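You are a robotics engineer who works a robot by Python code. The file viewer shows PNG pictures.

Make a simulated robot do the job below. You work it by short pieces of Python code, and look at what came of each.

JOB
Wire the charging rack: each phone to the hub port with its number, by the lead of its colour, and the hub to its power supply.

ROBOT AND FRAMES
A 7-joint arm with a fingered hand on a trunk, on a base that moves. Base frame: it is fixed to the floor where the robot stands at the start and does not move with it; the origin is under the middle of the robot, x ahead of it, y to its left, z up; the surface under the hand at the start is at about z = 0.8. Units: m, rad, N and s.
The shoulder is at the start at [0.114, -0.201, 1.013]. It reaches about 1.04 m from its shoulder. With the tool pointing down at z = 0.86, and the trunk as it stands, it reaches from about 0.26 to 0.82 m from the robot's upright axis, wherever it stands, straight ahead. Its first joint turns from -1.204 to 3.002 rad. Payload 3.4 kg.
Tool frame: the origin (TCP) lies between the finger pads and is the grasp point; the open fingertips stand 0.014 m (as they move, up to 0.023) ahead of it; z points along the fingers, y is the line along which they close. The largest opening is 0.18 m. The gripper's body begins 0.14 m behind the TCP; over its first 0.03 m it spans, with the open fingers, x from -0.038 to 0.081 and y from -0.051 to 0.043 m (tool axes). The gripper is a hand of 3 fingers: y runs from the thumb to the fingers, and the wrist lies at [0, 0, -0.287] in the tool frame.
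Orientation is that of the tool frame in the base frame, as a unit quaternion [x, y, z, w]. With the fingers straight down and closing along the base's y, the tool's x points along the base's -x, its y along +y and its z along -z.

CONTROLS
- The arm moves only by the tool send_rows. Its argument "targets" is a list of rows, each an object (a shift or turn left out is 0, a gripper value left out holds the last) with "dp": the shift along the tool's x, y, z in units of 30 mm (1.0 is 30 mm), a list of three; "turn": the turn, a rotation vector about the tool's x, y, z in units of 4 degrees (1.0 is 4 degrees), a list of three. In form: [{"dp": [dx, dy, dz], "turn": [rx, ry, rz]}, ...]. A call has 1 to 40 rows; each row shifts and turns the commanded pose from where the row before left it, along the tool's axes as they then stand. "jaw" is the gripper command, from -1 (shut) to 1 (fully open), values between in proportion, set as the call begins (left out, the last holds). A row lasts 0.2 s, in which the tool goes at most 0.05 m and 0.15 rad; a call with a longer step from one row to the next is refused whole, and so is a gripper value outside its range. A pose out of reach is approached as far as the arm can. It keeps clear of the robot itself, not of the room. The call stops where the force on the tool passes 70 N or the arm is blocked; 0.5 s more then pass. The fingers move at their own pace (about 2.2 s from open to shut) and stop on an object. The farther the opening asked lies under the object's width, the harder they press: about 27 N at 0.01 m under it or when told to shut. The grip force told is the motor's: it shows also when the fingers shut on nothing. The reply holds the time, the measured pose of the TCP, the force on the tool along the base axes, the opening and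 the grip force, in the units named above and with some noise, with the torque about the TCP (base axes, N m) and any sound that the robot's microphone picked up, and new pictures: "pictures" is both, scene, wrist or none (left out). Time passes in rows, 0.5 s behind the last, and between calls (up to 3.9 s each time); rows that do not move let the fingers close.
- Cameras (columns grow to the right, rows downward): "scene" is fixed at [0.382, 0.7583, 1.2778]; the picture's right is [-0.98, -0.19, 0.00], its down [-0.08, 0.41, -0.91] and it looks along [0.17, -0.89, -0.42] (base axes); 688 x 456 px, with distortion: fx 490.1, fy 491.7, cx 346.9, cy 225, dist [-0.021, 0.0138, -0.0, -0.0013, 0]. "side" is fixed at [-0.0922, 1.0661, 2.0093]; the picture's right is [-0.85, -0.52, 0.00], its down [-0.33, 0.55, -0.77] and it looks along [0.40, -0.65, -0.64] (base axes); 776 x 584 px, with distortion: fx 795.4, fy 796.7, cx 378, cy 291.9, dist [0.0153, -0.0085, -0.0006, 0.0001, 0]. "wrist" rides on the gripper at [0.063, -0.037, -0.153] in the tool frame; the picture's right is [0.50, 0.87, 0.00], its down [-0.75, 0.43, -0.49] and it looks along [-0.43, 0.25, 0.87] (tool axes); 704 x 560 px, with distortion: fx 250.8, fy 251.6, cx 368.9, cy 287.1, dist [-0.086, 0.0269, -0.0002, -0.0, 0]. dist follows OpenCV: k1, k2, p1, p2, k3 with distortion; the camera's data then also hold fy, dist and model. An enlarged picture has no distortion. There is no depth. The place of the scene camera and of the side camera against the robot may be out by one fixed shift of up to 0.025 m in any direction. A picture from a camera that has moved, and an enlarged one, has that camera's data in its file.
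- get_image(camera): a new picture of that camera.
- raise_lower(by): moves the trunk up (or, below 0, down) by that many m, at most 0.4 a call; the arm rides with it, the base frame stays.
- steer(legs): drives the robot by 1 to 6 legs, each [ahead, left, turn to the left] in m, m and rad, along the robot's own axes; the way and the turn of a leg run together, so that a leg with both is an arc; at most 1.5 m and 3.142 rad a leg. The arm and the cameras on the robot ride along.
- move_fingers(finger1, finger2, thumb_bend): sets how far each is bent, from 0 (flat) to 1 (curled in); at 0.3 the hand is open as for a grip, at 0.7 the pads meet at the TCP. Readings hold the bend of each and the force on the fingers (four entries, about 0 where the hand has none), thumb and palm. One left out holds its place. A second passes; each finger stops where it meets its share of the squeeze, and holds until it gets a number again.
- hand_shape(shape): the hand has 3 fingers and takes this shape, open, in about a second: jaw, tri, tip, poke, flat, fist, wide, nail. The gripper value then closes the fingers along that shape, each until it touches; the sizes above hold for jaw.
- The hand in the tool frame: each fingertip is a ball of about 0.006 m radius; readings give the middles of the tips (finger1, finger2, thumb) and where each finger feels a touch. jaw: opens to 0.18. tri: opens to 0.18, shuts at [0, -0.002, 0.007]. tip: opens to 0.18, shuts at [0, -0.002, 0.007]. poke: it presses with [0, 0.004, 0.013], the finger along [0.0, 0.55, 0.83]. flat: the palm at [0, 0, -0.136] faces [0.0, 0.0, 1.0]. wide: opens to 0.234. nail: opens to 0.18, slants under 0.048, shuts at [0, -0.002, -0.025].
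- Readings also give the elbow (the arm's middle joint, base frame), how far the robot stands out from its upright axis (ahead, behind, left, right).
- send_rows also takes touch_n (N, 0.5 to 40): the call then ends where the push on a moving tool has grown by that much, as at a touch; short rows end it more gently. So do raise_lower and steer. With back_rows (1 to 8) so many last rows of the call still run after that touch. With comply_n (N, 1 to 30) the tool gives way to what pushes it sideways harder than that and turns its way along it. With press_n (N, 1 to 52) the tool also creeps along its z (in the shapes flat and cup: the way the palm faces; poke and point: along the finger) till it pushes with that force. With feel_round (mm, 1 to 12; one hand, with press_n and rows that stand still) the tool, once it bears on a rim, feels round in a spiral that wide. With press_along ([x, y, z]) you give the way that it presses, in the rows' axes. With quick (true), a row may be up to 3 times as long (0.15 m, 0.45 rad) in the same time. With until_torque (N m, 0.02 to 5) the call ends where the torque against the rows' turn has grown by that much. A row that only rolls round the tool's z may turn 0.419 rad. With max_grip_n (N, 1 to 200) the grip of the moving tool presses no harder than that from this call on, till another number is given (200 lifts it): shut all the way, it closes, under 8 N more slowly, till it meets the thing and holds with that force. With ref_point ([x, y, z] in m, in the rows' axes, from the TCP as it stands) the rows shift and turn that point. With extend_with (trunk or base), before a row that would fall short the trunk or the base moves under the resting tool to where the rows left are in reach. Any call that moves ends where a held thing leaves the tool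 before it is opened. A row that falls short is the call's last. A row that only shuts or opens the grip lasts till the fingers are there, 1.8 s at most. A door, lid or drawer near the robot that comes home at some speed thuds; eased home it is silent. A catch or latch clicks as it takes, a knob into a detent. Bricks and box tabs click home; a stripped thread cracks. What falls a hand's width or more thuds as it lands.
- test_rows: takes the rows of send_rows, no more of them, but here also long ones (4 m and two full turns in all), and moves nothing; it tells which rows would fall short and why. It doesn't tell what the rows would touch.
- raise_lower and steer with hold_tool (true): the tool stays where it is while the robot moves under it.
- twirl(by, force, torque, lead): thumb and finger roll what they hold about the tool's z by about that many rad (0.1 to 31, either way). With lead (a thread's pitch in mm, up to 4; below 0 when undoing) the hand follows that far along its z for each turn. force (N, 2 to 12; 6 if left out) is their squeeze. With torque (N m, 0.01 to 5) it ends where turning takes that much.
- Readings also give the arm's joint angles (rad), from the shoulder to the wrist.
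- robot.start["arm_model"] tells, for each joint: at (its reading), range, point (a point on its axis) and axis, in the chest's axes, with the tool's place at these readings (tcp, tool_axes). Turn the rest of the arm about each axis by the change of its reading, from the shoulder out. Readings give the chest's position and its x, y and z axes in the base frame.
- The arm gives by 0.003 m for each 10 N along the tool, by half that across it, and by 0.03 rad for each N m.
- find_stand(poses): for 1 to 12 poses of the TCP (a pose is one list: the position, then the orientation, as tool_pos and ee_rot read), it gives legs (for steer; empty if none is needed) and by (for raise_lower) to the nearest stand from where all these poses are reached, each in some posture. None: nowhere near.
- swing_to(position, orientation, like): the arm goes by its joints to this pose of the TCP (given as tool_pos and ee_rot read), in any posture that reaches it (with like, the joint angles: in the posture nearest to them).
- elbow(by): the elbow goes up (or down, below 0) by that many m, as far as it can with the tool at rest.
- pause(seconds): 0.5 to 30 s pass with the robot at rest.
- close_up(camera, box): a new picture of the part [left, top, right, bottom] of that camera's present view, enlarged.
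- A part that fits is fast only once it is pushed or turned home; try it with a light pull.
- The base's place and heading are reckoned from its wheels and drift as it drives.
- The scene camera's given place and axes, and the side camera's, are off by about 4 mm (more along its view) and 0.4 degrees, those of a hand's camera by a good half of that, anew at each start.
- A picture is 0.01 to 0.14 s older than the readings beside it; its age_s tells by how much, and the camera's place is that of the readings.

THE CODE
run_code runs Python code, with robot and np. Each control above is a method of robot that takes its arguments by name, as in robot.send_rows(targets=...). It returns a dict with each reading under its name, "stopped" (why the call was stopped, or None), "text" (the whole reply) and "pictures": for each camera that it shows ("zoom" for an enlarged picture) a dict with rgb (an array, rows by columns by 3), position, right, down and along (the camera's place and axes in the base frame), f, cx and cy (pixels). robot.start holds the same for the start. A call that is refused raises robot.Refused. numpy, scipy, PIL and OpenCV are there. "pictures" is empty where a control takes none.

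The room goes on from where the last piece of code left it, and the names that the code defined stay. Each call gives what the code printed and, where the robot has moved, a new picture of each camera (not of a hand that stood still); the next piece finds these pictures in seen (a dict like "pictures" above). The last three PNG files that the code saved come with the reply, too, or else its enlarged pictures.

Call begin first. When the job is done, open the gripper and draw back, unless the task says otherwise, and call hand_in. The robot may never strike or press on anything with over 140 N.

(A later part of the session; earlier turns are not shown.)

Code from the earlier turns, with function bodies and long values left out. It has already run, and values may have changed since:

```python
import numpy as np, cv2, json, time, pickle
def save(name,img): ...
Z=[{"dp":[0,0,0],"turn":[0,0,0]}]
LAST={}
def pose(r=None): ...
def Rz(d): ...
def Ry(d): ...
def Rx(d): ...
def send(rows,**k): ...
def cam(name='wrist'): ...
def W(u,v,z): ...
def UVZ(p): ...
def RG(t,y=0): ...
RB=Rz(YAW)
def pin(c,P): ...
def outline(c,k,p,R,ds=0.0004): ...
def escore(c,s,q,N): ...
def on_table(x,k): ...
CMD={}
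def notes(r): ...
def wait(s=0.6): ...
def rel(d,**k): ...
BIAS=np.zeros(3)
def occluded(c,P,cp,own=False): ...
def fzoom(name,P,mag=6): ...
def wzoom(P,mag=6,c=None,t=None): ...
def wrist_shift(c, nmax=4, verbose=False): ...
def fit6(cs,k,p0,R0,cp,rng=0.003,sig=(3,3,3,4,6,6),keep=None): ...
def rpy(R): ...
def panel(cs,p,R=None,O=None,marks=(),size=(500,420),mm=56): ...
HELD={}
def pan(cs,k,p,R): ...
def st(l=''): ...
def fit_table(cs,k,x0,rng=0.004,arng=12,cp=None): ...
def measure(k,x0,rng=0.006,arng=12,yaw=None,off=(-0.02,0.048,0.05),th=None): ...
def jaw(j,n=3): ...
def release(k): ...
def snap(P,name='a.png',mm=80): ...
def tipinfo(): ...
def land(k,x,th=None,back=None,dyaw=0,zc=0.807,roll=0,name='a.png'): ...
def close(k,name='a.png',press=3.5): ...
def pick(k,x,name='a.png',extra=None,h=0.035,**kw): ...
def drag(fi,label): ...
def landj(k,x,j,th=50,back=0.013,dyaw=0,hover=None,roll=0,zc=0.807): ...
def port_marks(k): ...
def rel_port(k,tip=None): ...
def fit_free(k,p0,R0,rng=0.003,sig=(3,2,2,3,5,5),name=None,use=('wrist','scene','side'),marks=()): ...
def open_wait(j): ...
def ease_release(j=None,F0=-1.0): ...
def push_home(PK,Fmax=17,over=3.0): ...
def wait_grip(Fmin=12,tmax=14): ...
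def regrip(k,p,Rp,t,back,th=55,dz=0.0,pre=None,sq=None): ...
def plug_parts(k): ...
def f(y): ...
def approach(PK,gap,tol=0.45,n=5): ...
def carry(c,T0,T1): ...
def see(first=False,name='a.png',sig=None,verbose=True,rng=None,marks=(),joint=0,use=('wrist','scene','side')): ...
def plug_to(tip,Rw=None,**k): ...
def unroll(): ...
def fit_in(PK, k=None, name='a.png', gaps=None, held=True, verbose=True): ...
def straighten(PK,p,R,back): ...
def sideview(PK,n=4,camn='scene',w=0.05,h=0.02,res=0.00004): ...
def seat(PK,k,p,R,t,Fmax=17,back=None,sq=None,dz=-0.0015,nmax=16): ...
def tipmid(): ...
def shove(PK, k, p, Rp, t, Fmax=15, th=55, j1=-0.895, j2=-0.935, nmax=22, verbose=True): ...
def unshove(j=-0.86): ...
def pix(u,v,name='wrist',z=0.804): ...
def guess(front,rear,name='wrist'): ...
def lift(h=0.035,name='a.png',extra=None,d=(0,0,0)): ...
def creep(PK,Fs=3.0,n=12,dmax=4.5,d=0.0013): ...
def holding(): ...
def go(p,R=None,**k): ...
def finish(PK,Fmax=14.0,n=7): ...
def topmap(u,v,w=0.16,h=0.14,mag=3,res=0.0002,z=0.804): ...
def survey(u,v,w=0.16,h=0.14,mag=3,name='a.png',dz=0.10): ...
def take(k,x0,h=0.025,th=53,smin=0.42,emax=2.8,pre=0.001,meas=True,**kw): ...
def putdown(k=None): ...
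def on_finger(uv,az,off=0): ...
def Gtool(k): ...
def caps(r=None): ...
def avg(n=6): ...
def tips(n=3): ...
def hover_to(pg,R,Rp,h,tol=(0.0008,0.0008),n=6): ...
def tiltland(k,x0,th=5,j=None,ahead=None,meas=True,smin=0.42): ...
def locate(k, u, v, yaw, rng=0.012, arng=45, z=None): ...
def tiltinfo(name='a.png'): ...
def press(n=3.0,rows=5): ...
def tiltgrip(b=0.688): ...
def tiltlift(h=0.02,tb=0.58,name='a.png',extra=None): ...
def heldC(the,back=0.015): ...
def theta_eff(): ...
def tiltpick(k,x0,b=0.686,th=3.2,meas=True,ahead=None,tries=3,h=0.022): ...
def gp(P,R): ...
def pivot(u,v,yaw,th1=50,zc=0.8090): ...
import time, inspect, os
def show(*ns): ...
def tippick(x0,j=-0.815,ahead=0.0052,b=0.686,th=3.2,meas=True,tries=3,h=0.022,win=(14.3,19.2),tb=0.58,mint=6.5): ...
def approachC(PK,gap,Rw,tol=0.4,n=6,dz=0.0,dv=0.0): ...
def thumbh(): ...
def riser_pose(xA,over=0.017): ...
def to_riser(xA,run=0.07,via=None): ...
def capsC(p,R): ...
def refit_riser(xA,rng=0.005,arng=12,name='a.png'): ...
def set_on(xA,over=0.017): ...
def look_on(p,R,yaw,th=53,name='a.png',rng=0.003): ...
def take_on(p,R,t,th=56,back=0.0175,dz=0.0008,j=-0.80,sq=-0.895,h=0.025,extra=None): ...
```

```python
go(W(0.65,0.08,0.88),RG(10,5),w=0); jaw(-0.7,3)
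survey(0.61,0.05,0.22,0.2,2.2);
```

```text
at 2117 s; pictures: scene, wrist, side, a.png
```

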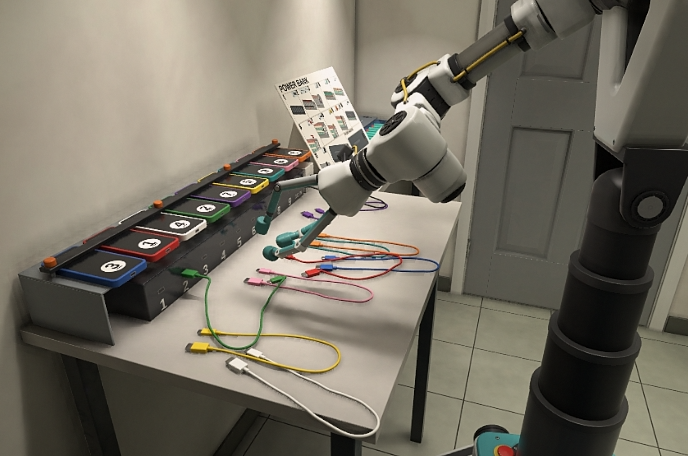

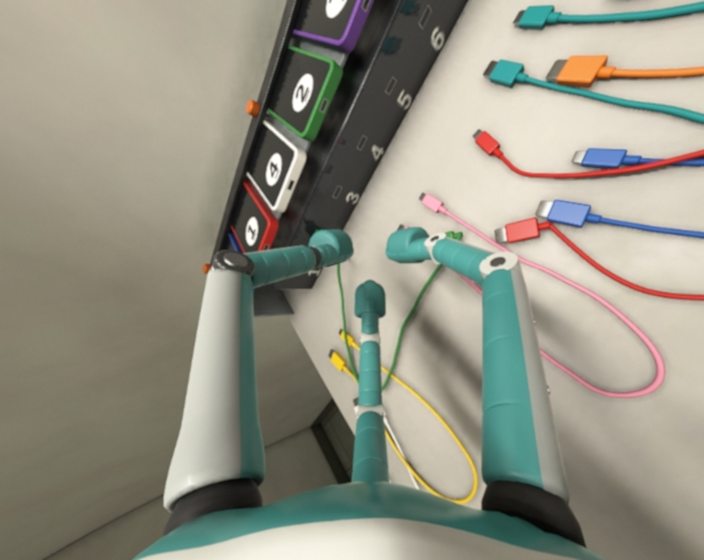

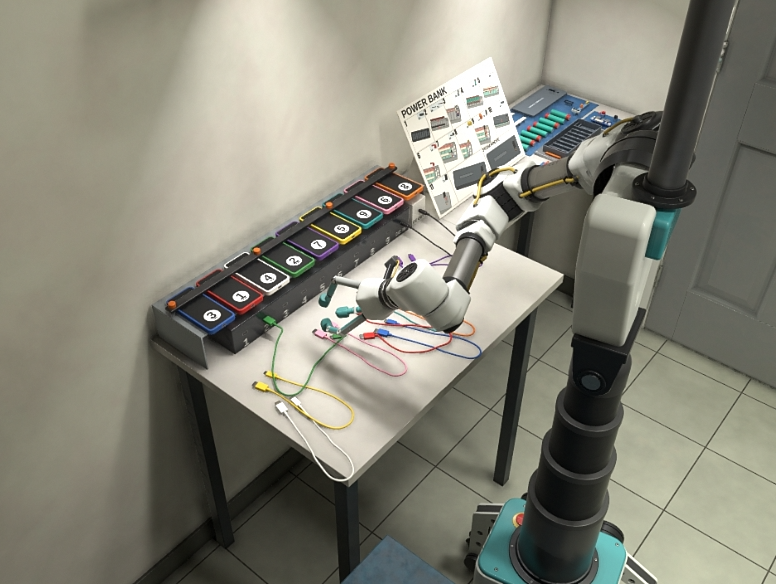

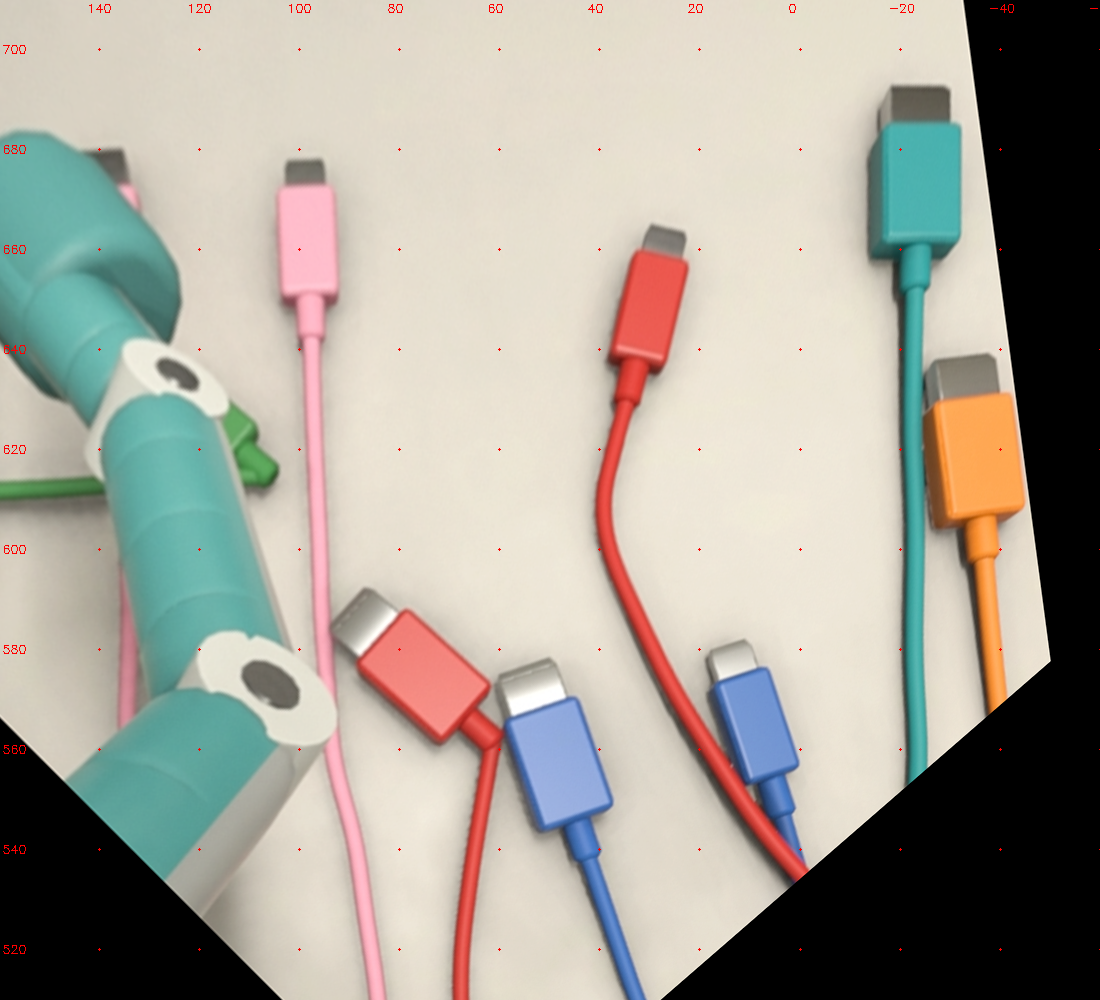

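```python
xr,s=locate('C',0.659,0.028,-12,0.005,12)
xA,s,im=measure('A',[0.631,-0.034,5],th=20)
tippick(xr)
to_riser(xA,run=0.03); HELD['t']=BIAS.copy()
see(True,rng=0.0024,sig=(2,2,2,5,8,6)); xA2,s=refit_riser(xA,0.003,6)
```

```text
locate C [658.4  27.7 -13.5] 0.67
fit A [630.3 -33.5   7.9] 0.65
fit C [657.1  27.  -13.3] 0.61
  refit [ 0.3  0.7 -0.2] 0.61
  landed [ 0.5 -0.6  0.5] x [ 12.5 -12.5] h [9.3 9.3]
  touch p [648.1  29.2 816.5] F [-0.2  0.2  0.4] b [0.66, 0.66, 0.67] ff [0.0, 0.0, 0.8] touch [None, None, [-0.2, -12.4, 13.2]]
  pressed x [ 13.  -12.5] h [8.2 7.9] p [649.   29.3 815.1] F [0.4 0.  2.6] b [0.66, 0.66, 0.66] ff [0.5, 0.4, 1.9] touch [[10.3, 10.2, 14.8], [-11.3, 10.4, 15.0], [-0.3, -12.0, 10.9]]
  tilt [  1.3  12.8 -14.1] [0.53, 0.56, 0.58] tips in plug frame [[-15.8, -13.2, 3.2], [-16.3, 12.6, 2.3], [6.2, -0.2, 8.3]]
  closed x [11.8 -8.1] h [8.5 8. ] p [648.8  29.6 814.9] F [0.6 0.8 2.6] b [0.67, 0.68, 0.66] ff [4.2, 5.8, 2.6] touch [[8.0, 5.9, 7.0], [-4.3, 6.0, 7.6], [-0.4, -12.1, 10.7]]
  closed x [11.8 -8.1] h [8.5 8. ] p [648.8  29.4 814.9] F [0.5 1.3 2.4] b [0.67, 0.68, 0.66] ff [4.2, 5.9, 2.6] touch [[8.0, 6.3, 7.1], [-3.9, 6.4, 7.0], [-0.6, -11.3, 10.5]]
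  up x [  9.4 -12. ] h [11.5 11.1] p [648.3  29.4 819.1] F [-0.3  0.2  0.1] b [0.68, 0.67, 0.66] ff [3.5, 3.5, 0.2] touch [[3.7, 5.2, 7.8], [-8.5, 5.7, 7.7], None]
  up x [11.  -8.7] h [29.3 28.8] p [647.9  29.8 836.8] F [-0.1  0.3 -0.2] b [0.67, 0.68, 0.57] ff [4.0, 4.0, 0.1] touch [[6.8, 5.7, 8.1], [-5.1, 4.7, 7.7], None]
  t [ 2.1 -0.2  0.8] 3 tip [664.68  21.48 822.6 ] rpy [  1.2   9.5 -24.8] slip [ 0.5 -2.1 -0.2] [0.45, 0.55, 0.59]
  grip [-15.6  -0.7   3.2]
  over x [ 10.8 -10.5] h [24.1 22.7] p [608.7 -34.6 831.8] F [ 0.1 -0.  -0.7] b [0.67, 0.68, 0.57] ff [4.0, 4.0, 0.0] touch [[7.1, 7.2, 7.9], [-5.5, 5.7, 7.8], None]
  t [ 2.   0.4 -0. ] 4 tip [629.07 -33.29 820.61] rpy [2.9 0.1 5.2] slip [-0.6  0.3  0.7] [0.54, 0.64, 0.64]
  theta 13.1
  t [ 2.   0.4 -0. ] 4 tip [629.12 -33.27 820.65] rpy [3.2 0.2 5.3] slip [0.1 0.  0. ] [0.54, 0.64, 0.64]
  riser [630.7 -33.4  10.5] 0.57
at 2156 s; pictures: scene, wrist, side, a.png
```

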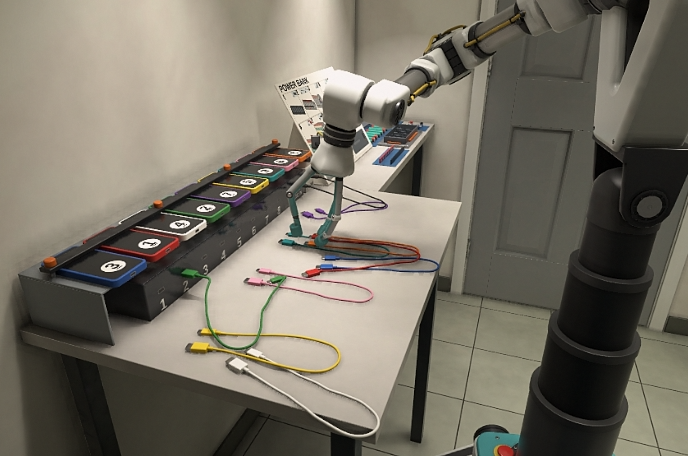

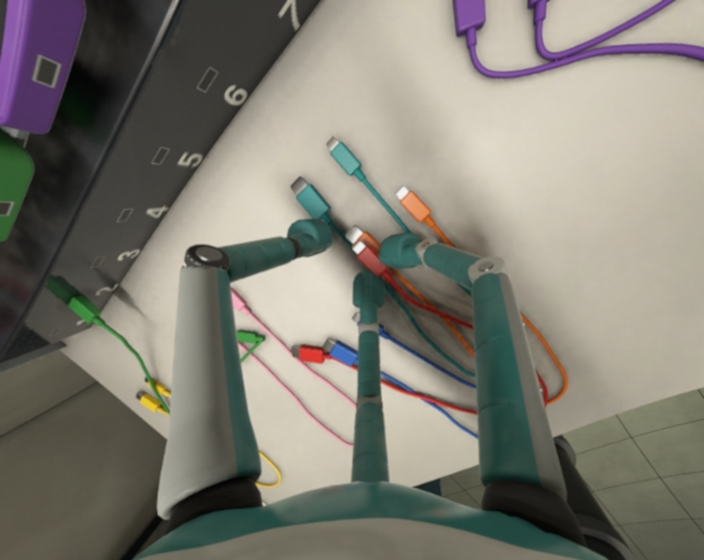

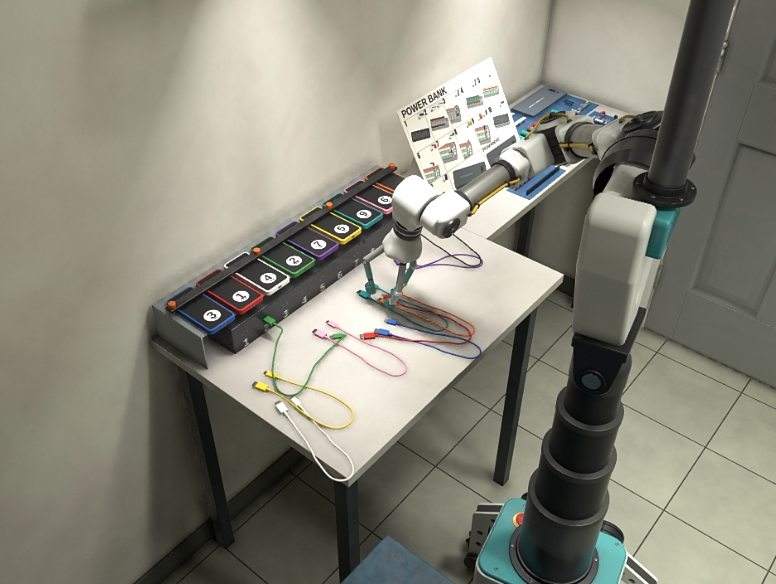

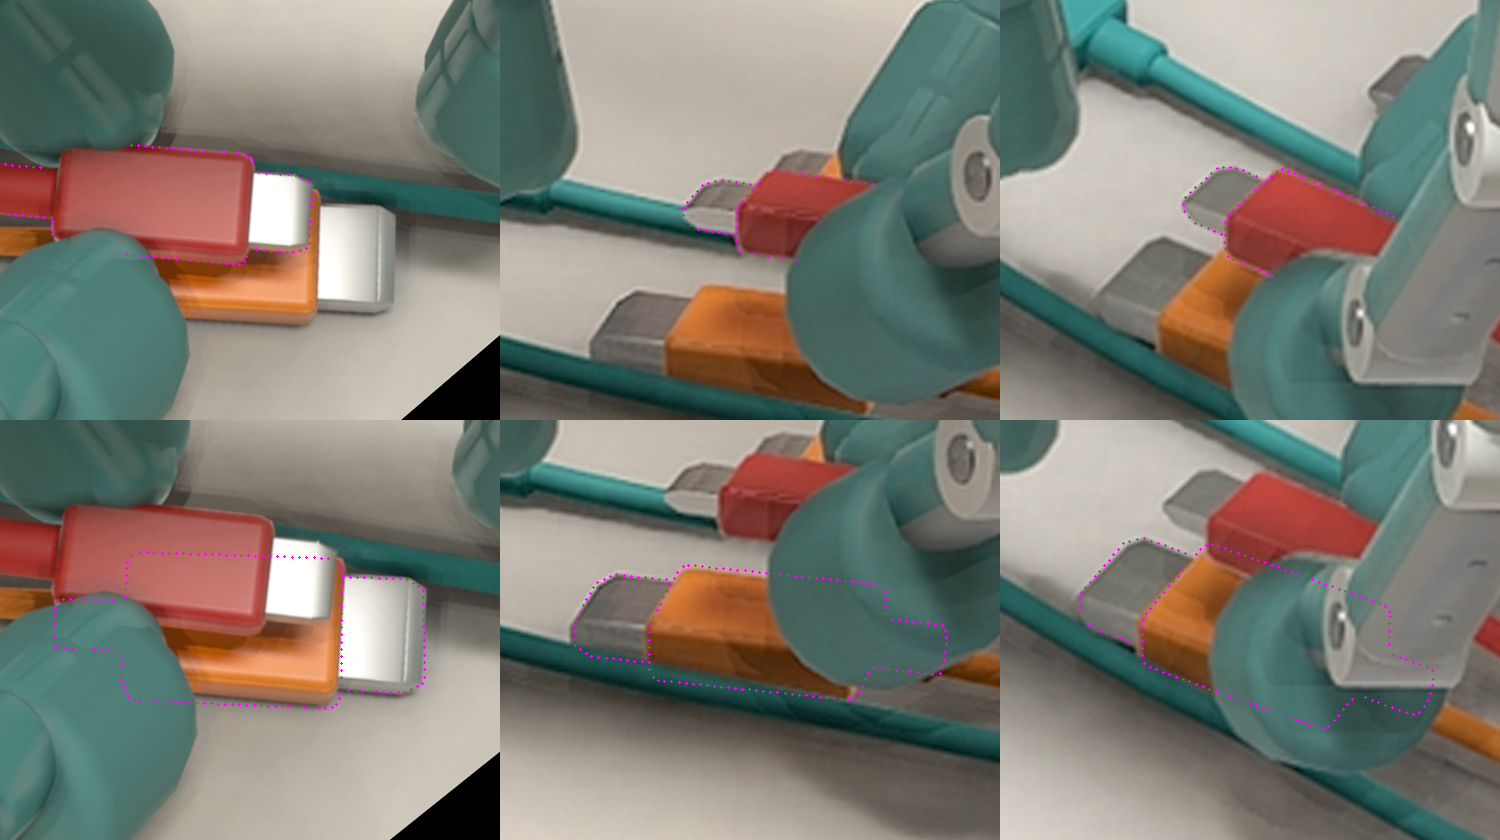

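```python
p,R=set_on(xA2,0.0145)
p,R,t,img=look_on(p,R,xA2[2])
pa,Ra=on_table(xA2,'A'); print('C front in A frame',np.round(Ra.T@(p-pa)*1000,1))
```

```text
set [ 1.6 -0.2  0.9] stopped in row 7: the force on the tool changed by as much as was asked; the commanded pose now lies on the row's line, as far along as the tool got
  down x [12.9 -9.5] h [12.7 14.2] p [609.2 -36.3 822.5] F [ 0.1 -0.1 -0.1] b [0.66, 0.69, 0.57] ff [1.0, 1.2, 0.0] touch [[8.4, 7.2, 9.3], [-4.8, 4.4, 8.4], None]
  open x [ 15.5 -14.5] h [15.4 11.9] p [609.  -36.2 822.4] F [-0.1  0.2  0. ] b [0.65, 0.65, 0.57] ff [0.0, 0.0, 0.1] touch []
  on riser [623.9 -33.5 809.1] [-0.6  2.4  6.3] [0.33, 0.44, 0.47] t [1.2 0.9 0.9] 4
C front in A frame [-6.7  1.2  5.8]
at 2171 s; pictures: scene, wrist, side, a.png
```

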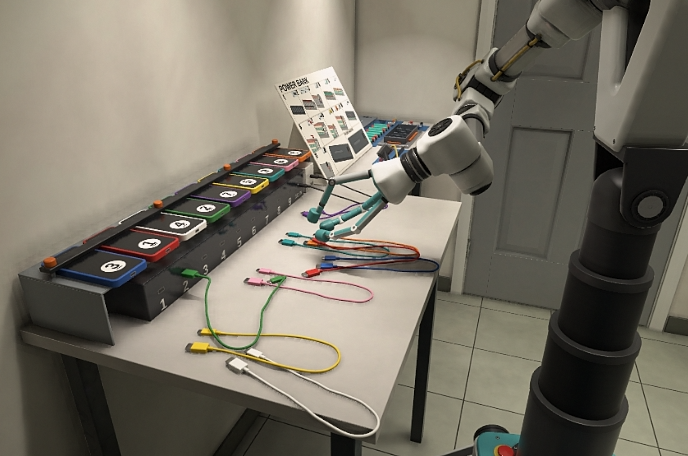

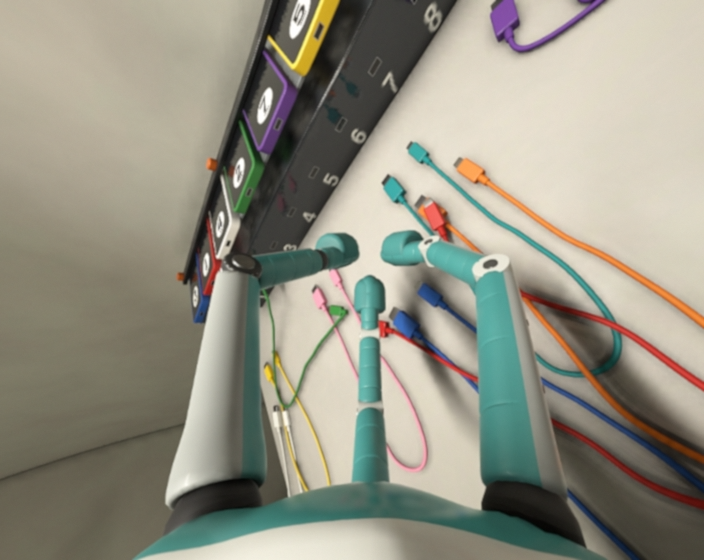

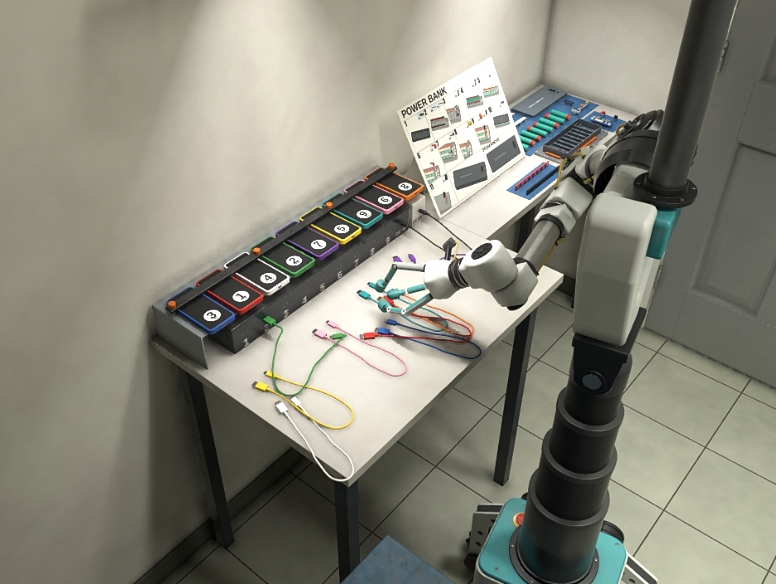

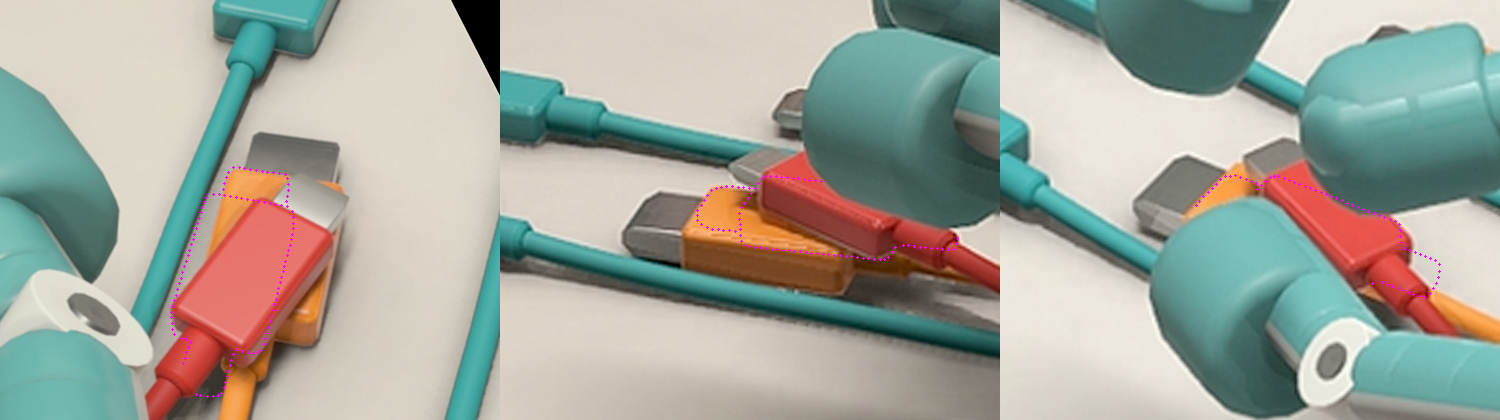

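```python
src='''
def search_on(cs,pc,yaw,dy=36,rng=0.006,pitches=(-12,-6,0)):
    # pc: guess of the body middle; coarse search in place and heading, then a full fit
    cp=caps(); g=np.arange(-rng,rng+1e-6,0.0007); D=np.array([W(a,b,c) for a in g for b in g for c in (-0.001,0,0.001)]); best=[]
    for ya in yaw+np.arange(-dy,dy+0.1,4):
        for pi in pitches:
            R=RB@Rz(ya)@Ry(pi); p=pc+0.011*R[:,0]; tot=np.zeros(len(D))
            for c in cs:
                P,N,I=outline(c,'C',p,R,0.0012); Pw=p+P@R.T; m=~occluded(c,Pw,cp,c['name']=='wrist')
                if m.sum()==0: continue
                Q=(Pw[m][None]+D[:,None]).reshape(-1,3); ppm=c['f']/pin(c,p)[1][0]/1000
                tot+=(1 if c['name']=='wrist' else 0.7)*escore(c,float(np.round(max(0.9,0.35*ppm),1)),pin(c,Q)[0],np.tile(N[m],(len(D),1))).reshape(len(D),-1).sum(1)
            i=tot.argmax(); best.append((tot[i],p+D[i],R))
    best.sort(key=lambda b:-b[0]); out=[]
    for b in best[:3]:
        p,R,q,O=fit6(cs,'C',b[1],b[2],cp,rng=0,sig=(2,2,1.5,6,6,4)); out.append((sum(n*s for n,s in q)/max(1,sum(n for n,s in q)),p,R,q,O))
    return max(out,key=lambda o:o[0])[1:]
def look_on(p,R,yaw,th=53,name='a.png',rng=0.006,dy=36,off=(-0.035,0.045,0.075)):
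    Rt=RG(th,yaw); jaw(-0.80)
    go(p-BIAS+RB@Rz(yaw)@np.array(off)-Rt@Gtool('C'),Rt,w=0.8)
    c=cam(); t,n=wrist_shift(c); ctr=p-0.011*R[:,0]; ctr[2]=0.8107
    if n<2: t=BIAS.copy()
    cs=[wzoom(ctr,6,c,t),fzoom('scene',ctr),fzoom('side',ctr)]
    p,R,q,O=search_on(cs,ctr,yaw,dy,rng); img=panel(cs,p,R,O,mm=70)
    print('  on riser',np.round(UVZ(p)*1000,1),rpy(R),[x[1] for x in q],'t',np.round(UVZ(t)*1000,1),n)
    if name: save(name,img)
    return p,R,t,img
'''
open('/workdir/lib41.py','w').write(src); exec(src)
t0=time.time(); p,R,t,img=look_on(p,RB@Rz(5),0); print(time.time()-t0)
print('C front in A frame',np.round(Ra.T@(p-pa)*1000,1),'pinch',np.round(Ra.T@(p-0.018*R[:,0]-pa)*1000,1))
```

```text
on riser [622.4 -40.4 811.2] [ -0.2  -4.1 -14.3] [0.57, 0.59, 0.75] t [ 1.1 -0.2  1.4] 4
17.41266918182373
C front in A frame [-9.4 -5.4  7.8] pinch [-25.7   2.1   6.5]
at 2174 s; pictures: scene, wrist, side, a.png
```

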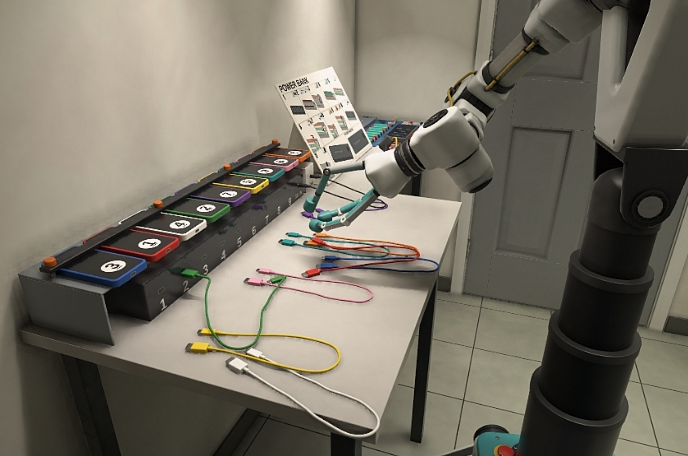

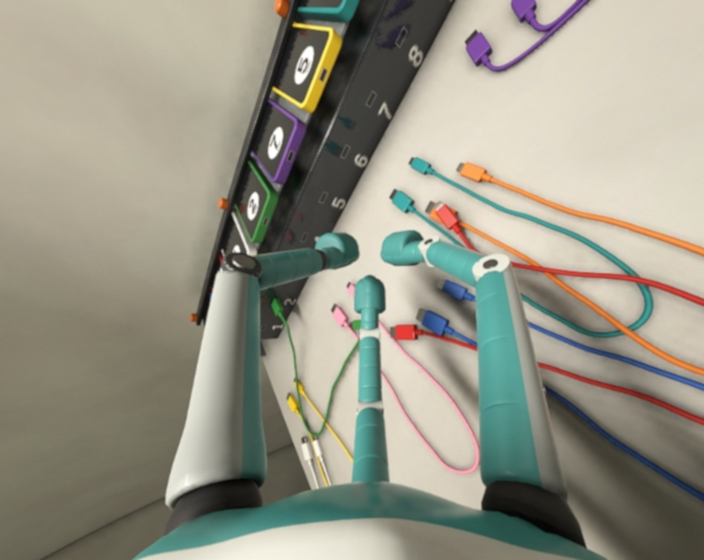

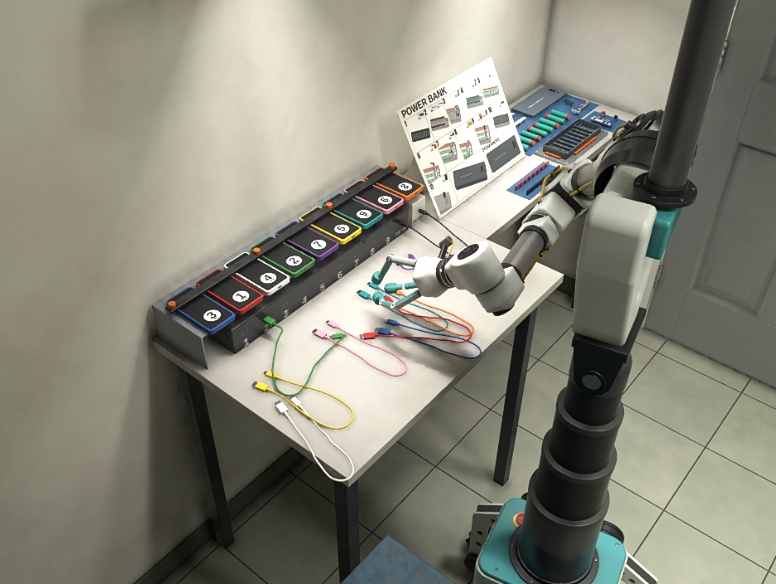

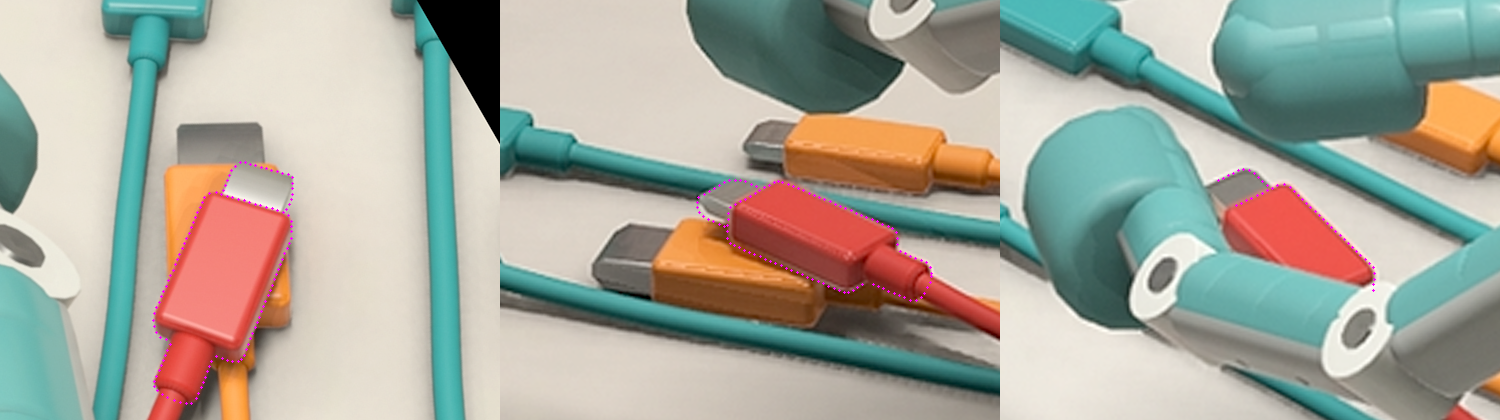

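```python
src='''
GCT=np.array([0,0.0065,0.007])
def land_on(p,R,t,th=55,back=0.018,dz=0.0015,j=-0.80):
    k='C'; yaw=rpy(R)[2]; Rt=RG(th,yaw); Gw=p-back*R[:,0]+[0,0,dz]; Gw[2]=max(Gw[2],0.8075)
    t=np.array([t[0],t[1],np.clip(t[2],-0.001,0.001)])*0.5; pg=Gw-t-Rt@GCT; Rp=RB@Rz(yaw)
    HELD.clear(); HELD.update(k=k,Gw=Gw,back=back,Rp0=Rt.T@R,pg=pg,Rp=Rp)
    jaw(j); go(pg+[0,0,0.035],Rt,step=0.01,w=0); hover_to(pg,Rt,Rp,0.011,(0.0013,0.0007))
    s=go(pg,Rt,step=0.001,touch_n=1.2); e=Rp.T@(pose()[0]-pg)*1000; print('  landed',np.round(e,1),tipinfo(),s); st('  touch')
    return e
def grip(j,n=None,rows=4):
    r=send(Z*rows,jaw=j,**({} if n is None else {'max_grip_n':n})); notes(r); return r
def gi(l=''):
    r=LAST; print(l,'tips',np.round(np.array(r['fingertips'])*1000,1).tolist(),'ff',[r['finger forces'][i] for i in (0,1,4)],'w',r['grip_width'],'gf',r.get('grip_force'),'F',np.round(UVZ(r.get('mean force',r['force'])),1),'touch',[None if t is None else np.round(np.array(t)*1000,1).tolist() for t in (r.get('touch') or [])])
'''
open('/workdir/lib41.py','a').write(src); exec(src)
e=land_on(p,R,t)
p1,R1,q,t1,im1=fit_free('C',p,R,rng=0.0018); print(np.round(R.T@(p1-p)*1000,1),rpy(R1))
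T=tips(2); pt,Rt=pose(); print('tips in plug frame',np.round((pt+t1+T@Rt.T-p1)@R1*1000,1).tolist())
save('a.png',im1)
print([k for k in LAST.keys()])
```

```text
landed [-0.3 -0.7 -1. ] x [ 13.2 -13.2] h [9.9 8.8] None
  touch p [602.  -36.  819.2] F [ 0.2 -0.3  0. ] b [0.66, 0.66, 0.66] ff [0.0, 0.0, 0.0] touch []
[-0.4  0.7  0.4] [  1.7  -4.7 -14.2]
tips in plug frame [[-18.1, -14.1, 1.6], [-18.3, 12.2, -0.2], [-3.0, -0.7, 18.1]]
['stopped', 'text', 't', 'tool_pos', 'ee_rot', 'force', 'mean force', 'moment', 'grip_width', 'grasp_force', 'shape', 'bend', 'finger forces', 'fingertips', 'joint angles', 'elbow', 'trunk travel left (down, up)', 'robot x, y, heading', 'stands out', 'chest position', 'chest axes', 'pictures']
at 2184 s; pictures: scene, wrist, side, a.png
```

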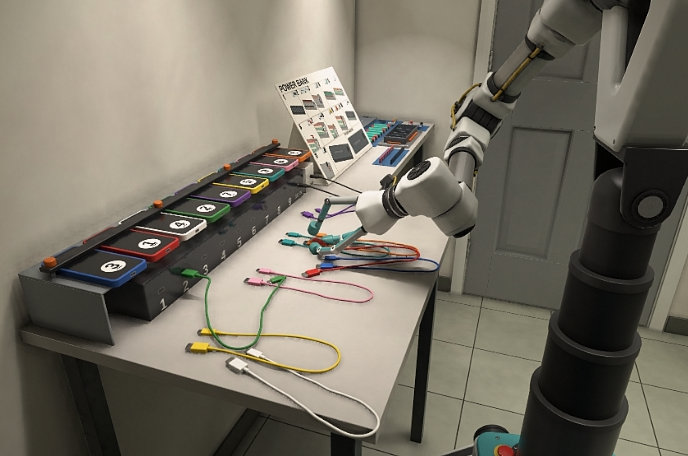

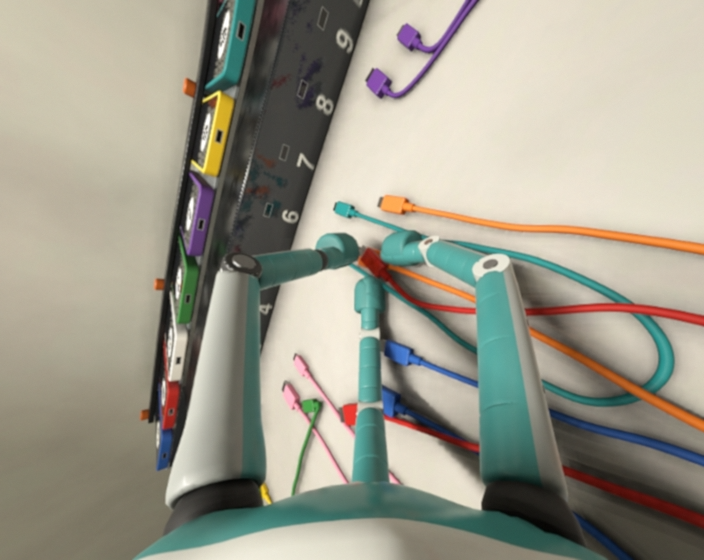

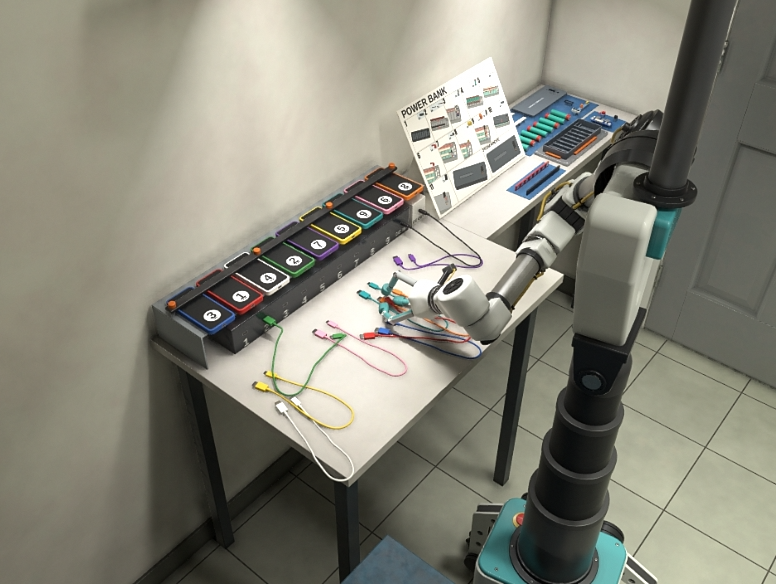

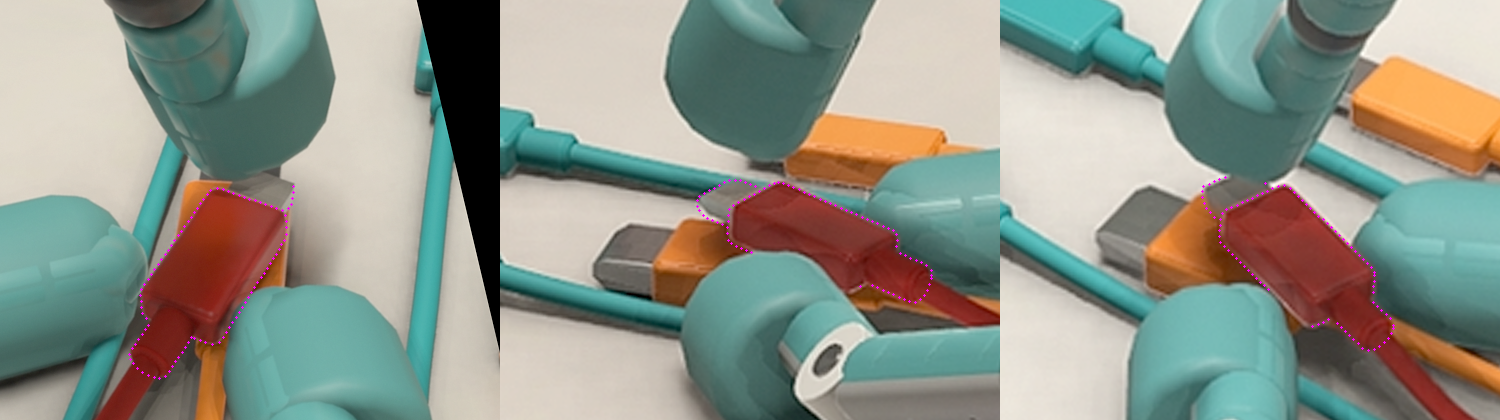

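```python
src='''
def gi(l=''):
    r=LAST; print(l,'tips',np.round(np.array(r['fingertips'])*1000,1).tolist(),'ff',[r['finger forces'][i] for i in (0,1,4)],'w',r['grip_width'],'gf',r.get('grasp_force'),'F',np.round(UVZ(r.get('mean force',r['force'])),1),'touch',[None if t is None else np.round(np.array(t)*1000,1).tolist() for t in (r.get('touch') or [])])
'''
open('/workdir/lib41.py','a').write(src); exec(src)
gi('pre'); grip(-0.885,4,3); gi('c')
for i in range(3): wait(0.7); gi('w')
p1,R1,q,t1,im1=fit_free('C',p1,R1,rng=0.0024); print(rpy(R1),q)
T=tips(2); pt,Rt=pose(); print('tips in plug frame',np.round((pt+t1+T@Rt.T-p1)@R1*1000,1).tolist())
save('a.png',im1)
```

```text
pre tips [[13.2, 7.2, 6.6], [-13.2, 8.1, 7.0], [0.3, -15.4, 7.5]] ff [0.0, 0.0, 0.0] w 0.0175 gf 0.0 F [0.1 0.2 0.1] touch []
c tips [[11.8, 6.8, 8.0], [-10.1, 6.3, 8.6], [0.3, -11.1, 8.2]] ff [1.4, 1.4, 0.0] w 0.0087 gf 0.1 F [-0.1 -0.1  0.2] touch [[6.3, 5.2, 7.7], [-5.4, 6.9, 7.5], None]
w tips [[10.3, 5.8, 7.1], [-10.1, 6.3, 8.6], [0.3, -11.1, 8.2]] ff [1.9, 1.9, 0.1] w 0.0096 gf 0.0 F [-0.2 -0.  -0. ] touch [[5.6, 6.6, 7.1], [-6.3, 6.6, 7.2], None]
w tips [[10.9, 6.2, 7.9], [-10.6, 5.7, 6.3], [0.3, -11.1, 8.2]] ff [2.4, 2.4, 0.0] w 0.0098 gf 0.1 F [-0.1 -0.2  0.1] touch [[5.7, 5.7, 6.9], [-6.5, 5.8, 6.6], None]
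w tips [[10.5, 5.7, 7.3], [-10.1, 5.4, 8.0], [0.3, -11.1, 8.2]] ff [2.8, 2.8, 0.0] w 0.0095 gf 0.1 F [0.3 0.1 0. ] touch [[5.5, 5.9, 6.8], [-6.6, 6.5, 7.9], None]
[  0.8  -4.2 -13.7] [(115, 0.41), (131, 0.58), (119, 0.59)]
tips in plug frame [[-17.2, -12.1, 1.0], [-16.3, 8.7, 1.1], [-5.8, -2.2, 13.4]]
at 2189 s; pictures: scene, wrist, side, a.png
```

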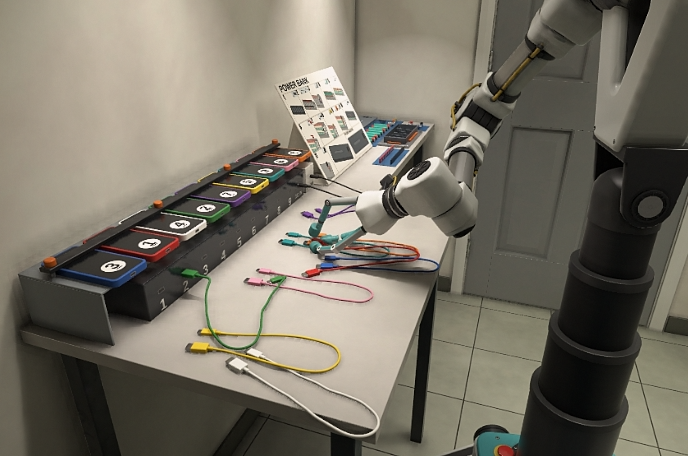

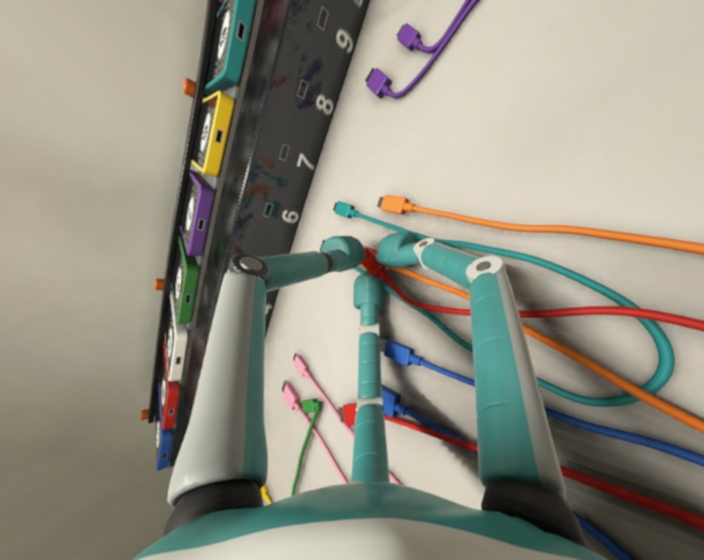

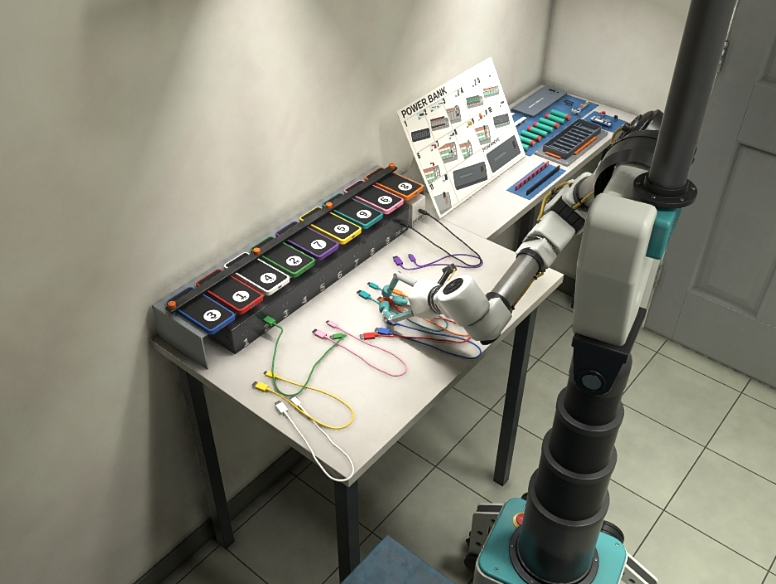

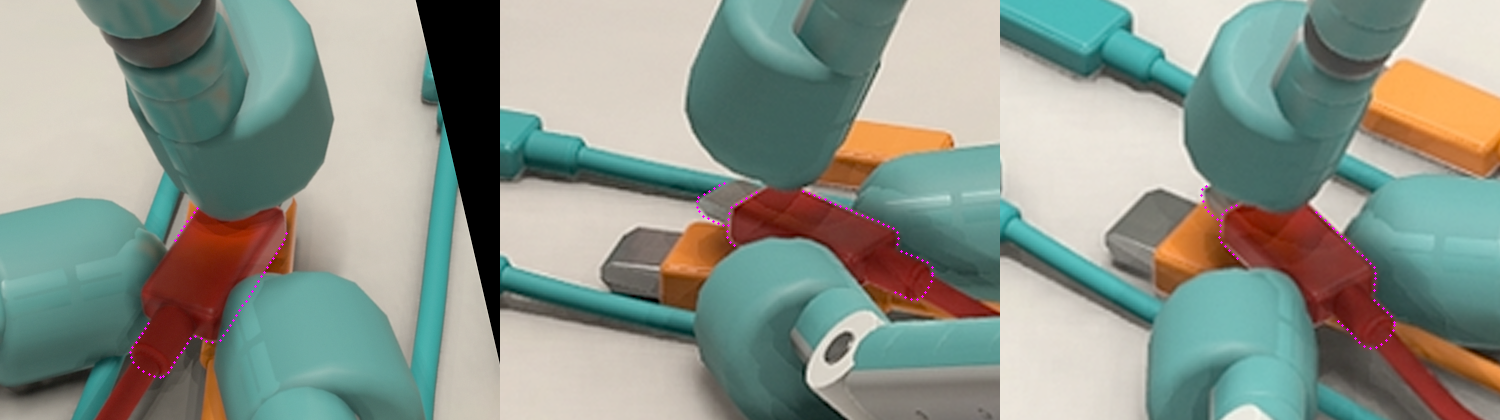

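```python
rel([0,0,0.008],step=0.002,lrn=False); gi('up')
for i in range(8):
    wait(1.5); gi('w')
    if not holding(): break
snap(tipmid(),mm=70)
```

```text
up tips [[10.0, 5.7, 8.0], [-10.3, 5.9, 7.9], [0.3, -11.1, 8.2]] ff [4.4, 4.4, 0.1] w 0.0086 gf 0.0 F [-0.3 -0.3 -0.1] touch [[6.3, 5.2, 7.6], [-5.7, 6.4, 8.3], None]
w tips [[10.8, 6.2, 7.0], [-10.3, 5.9, 7.9], [0.3, -11.1, 8.2]] ff [4.7, 4.7, 0.0] w 0.0093 gf 0.1 F [-0.1  0.   0.1] touch [[4.8, 6.4, 6.9], [-5.8, 6.0, 8.8], None]
w tips [[10.8, 6.2, 7.0], [-8.8, 7.1, 7.4], [0.3, -11.1, 8.2]] ff [5.2, 5.2, 0.1] w 0.0107 gf 0.2 F [ 0.   0.1 -0.2] touch [[6.6, 6.4, 7.6], [-6.6, 6.1, 6.9], None]
w tips [[10.8, 6.2, 7.0], [-8.8, 7.1, 7.4], [0.3, -11.1, 8.2]] ff [5.5, 5.5, 0.0] w 0.0095 gf 0.2 F [ 0.1 -0.1  0. ] touch [[6.0, 6.0, 6.9], [-6.1, 5.8, 7.0], None]
w tips [[10.8, 6.2, 7.0], [-8.8, 7.1, 7.4], [0.3, -11.1, 8.2]] ff [5.4, 5.4, 0.0] w 0.0095 gf 0.0 F [ 0.2  0.  -0. ] touch [[6.1, 6.0, 6.8], [-6.2, 6.2, 7.1], None]
w tips [[10.8, 6.2, 7.0], [-8.8, 7.1, 7.4], [0.3, -11.1, 8.2]] ff [5.4, 5.4, 0.1] w 0.0099 gf 0.0 F [ 0.   0.1 -0.1] touch [[7.0, 6.0, 6.9], [-5.7, 6.4, 7.1], None]
w tips [[9.9, 5.9, 8.1], [-10.4, 5.3, 7.8], [0.3, -11.1, 8.2]] ff [5.7, 5.8, 0.1] w 0.0087 gf 0.1 F [-0.2 -0.1 -0.1] touch [[5.2, 5.8, 8.1], [-5.7, 6.8, 7.7], None]
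w tips [[9.8, 5.5, 8.0], [-10.2, 5.9, 7.1], [0.3, -11.1, 8.2]] ff [5.8, 5.9, 0.0] w 0.0096 gf 0.1 F [-0.1 -0.1  0. ] touch [[5.5, 5.9, 7.0], [-6.1, 5.6, 6.8], None]
w tips [[9.8, 5.5, 8.0], [-10.2, 5.9, 7.1], [0.3, -11.1, 8.2]] ff [5.8, 5.9, 0.0] w 0.0095 gf 0.1 F [-0.2 -0.1 -0.1] touch [[6.3, 6.2, 6.3], [-6.2, 5.7, 7.0], None]
at 2203 s; pictures: scene, wrist, side, a.png
```

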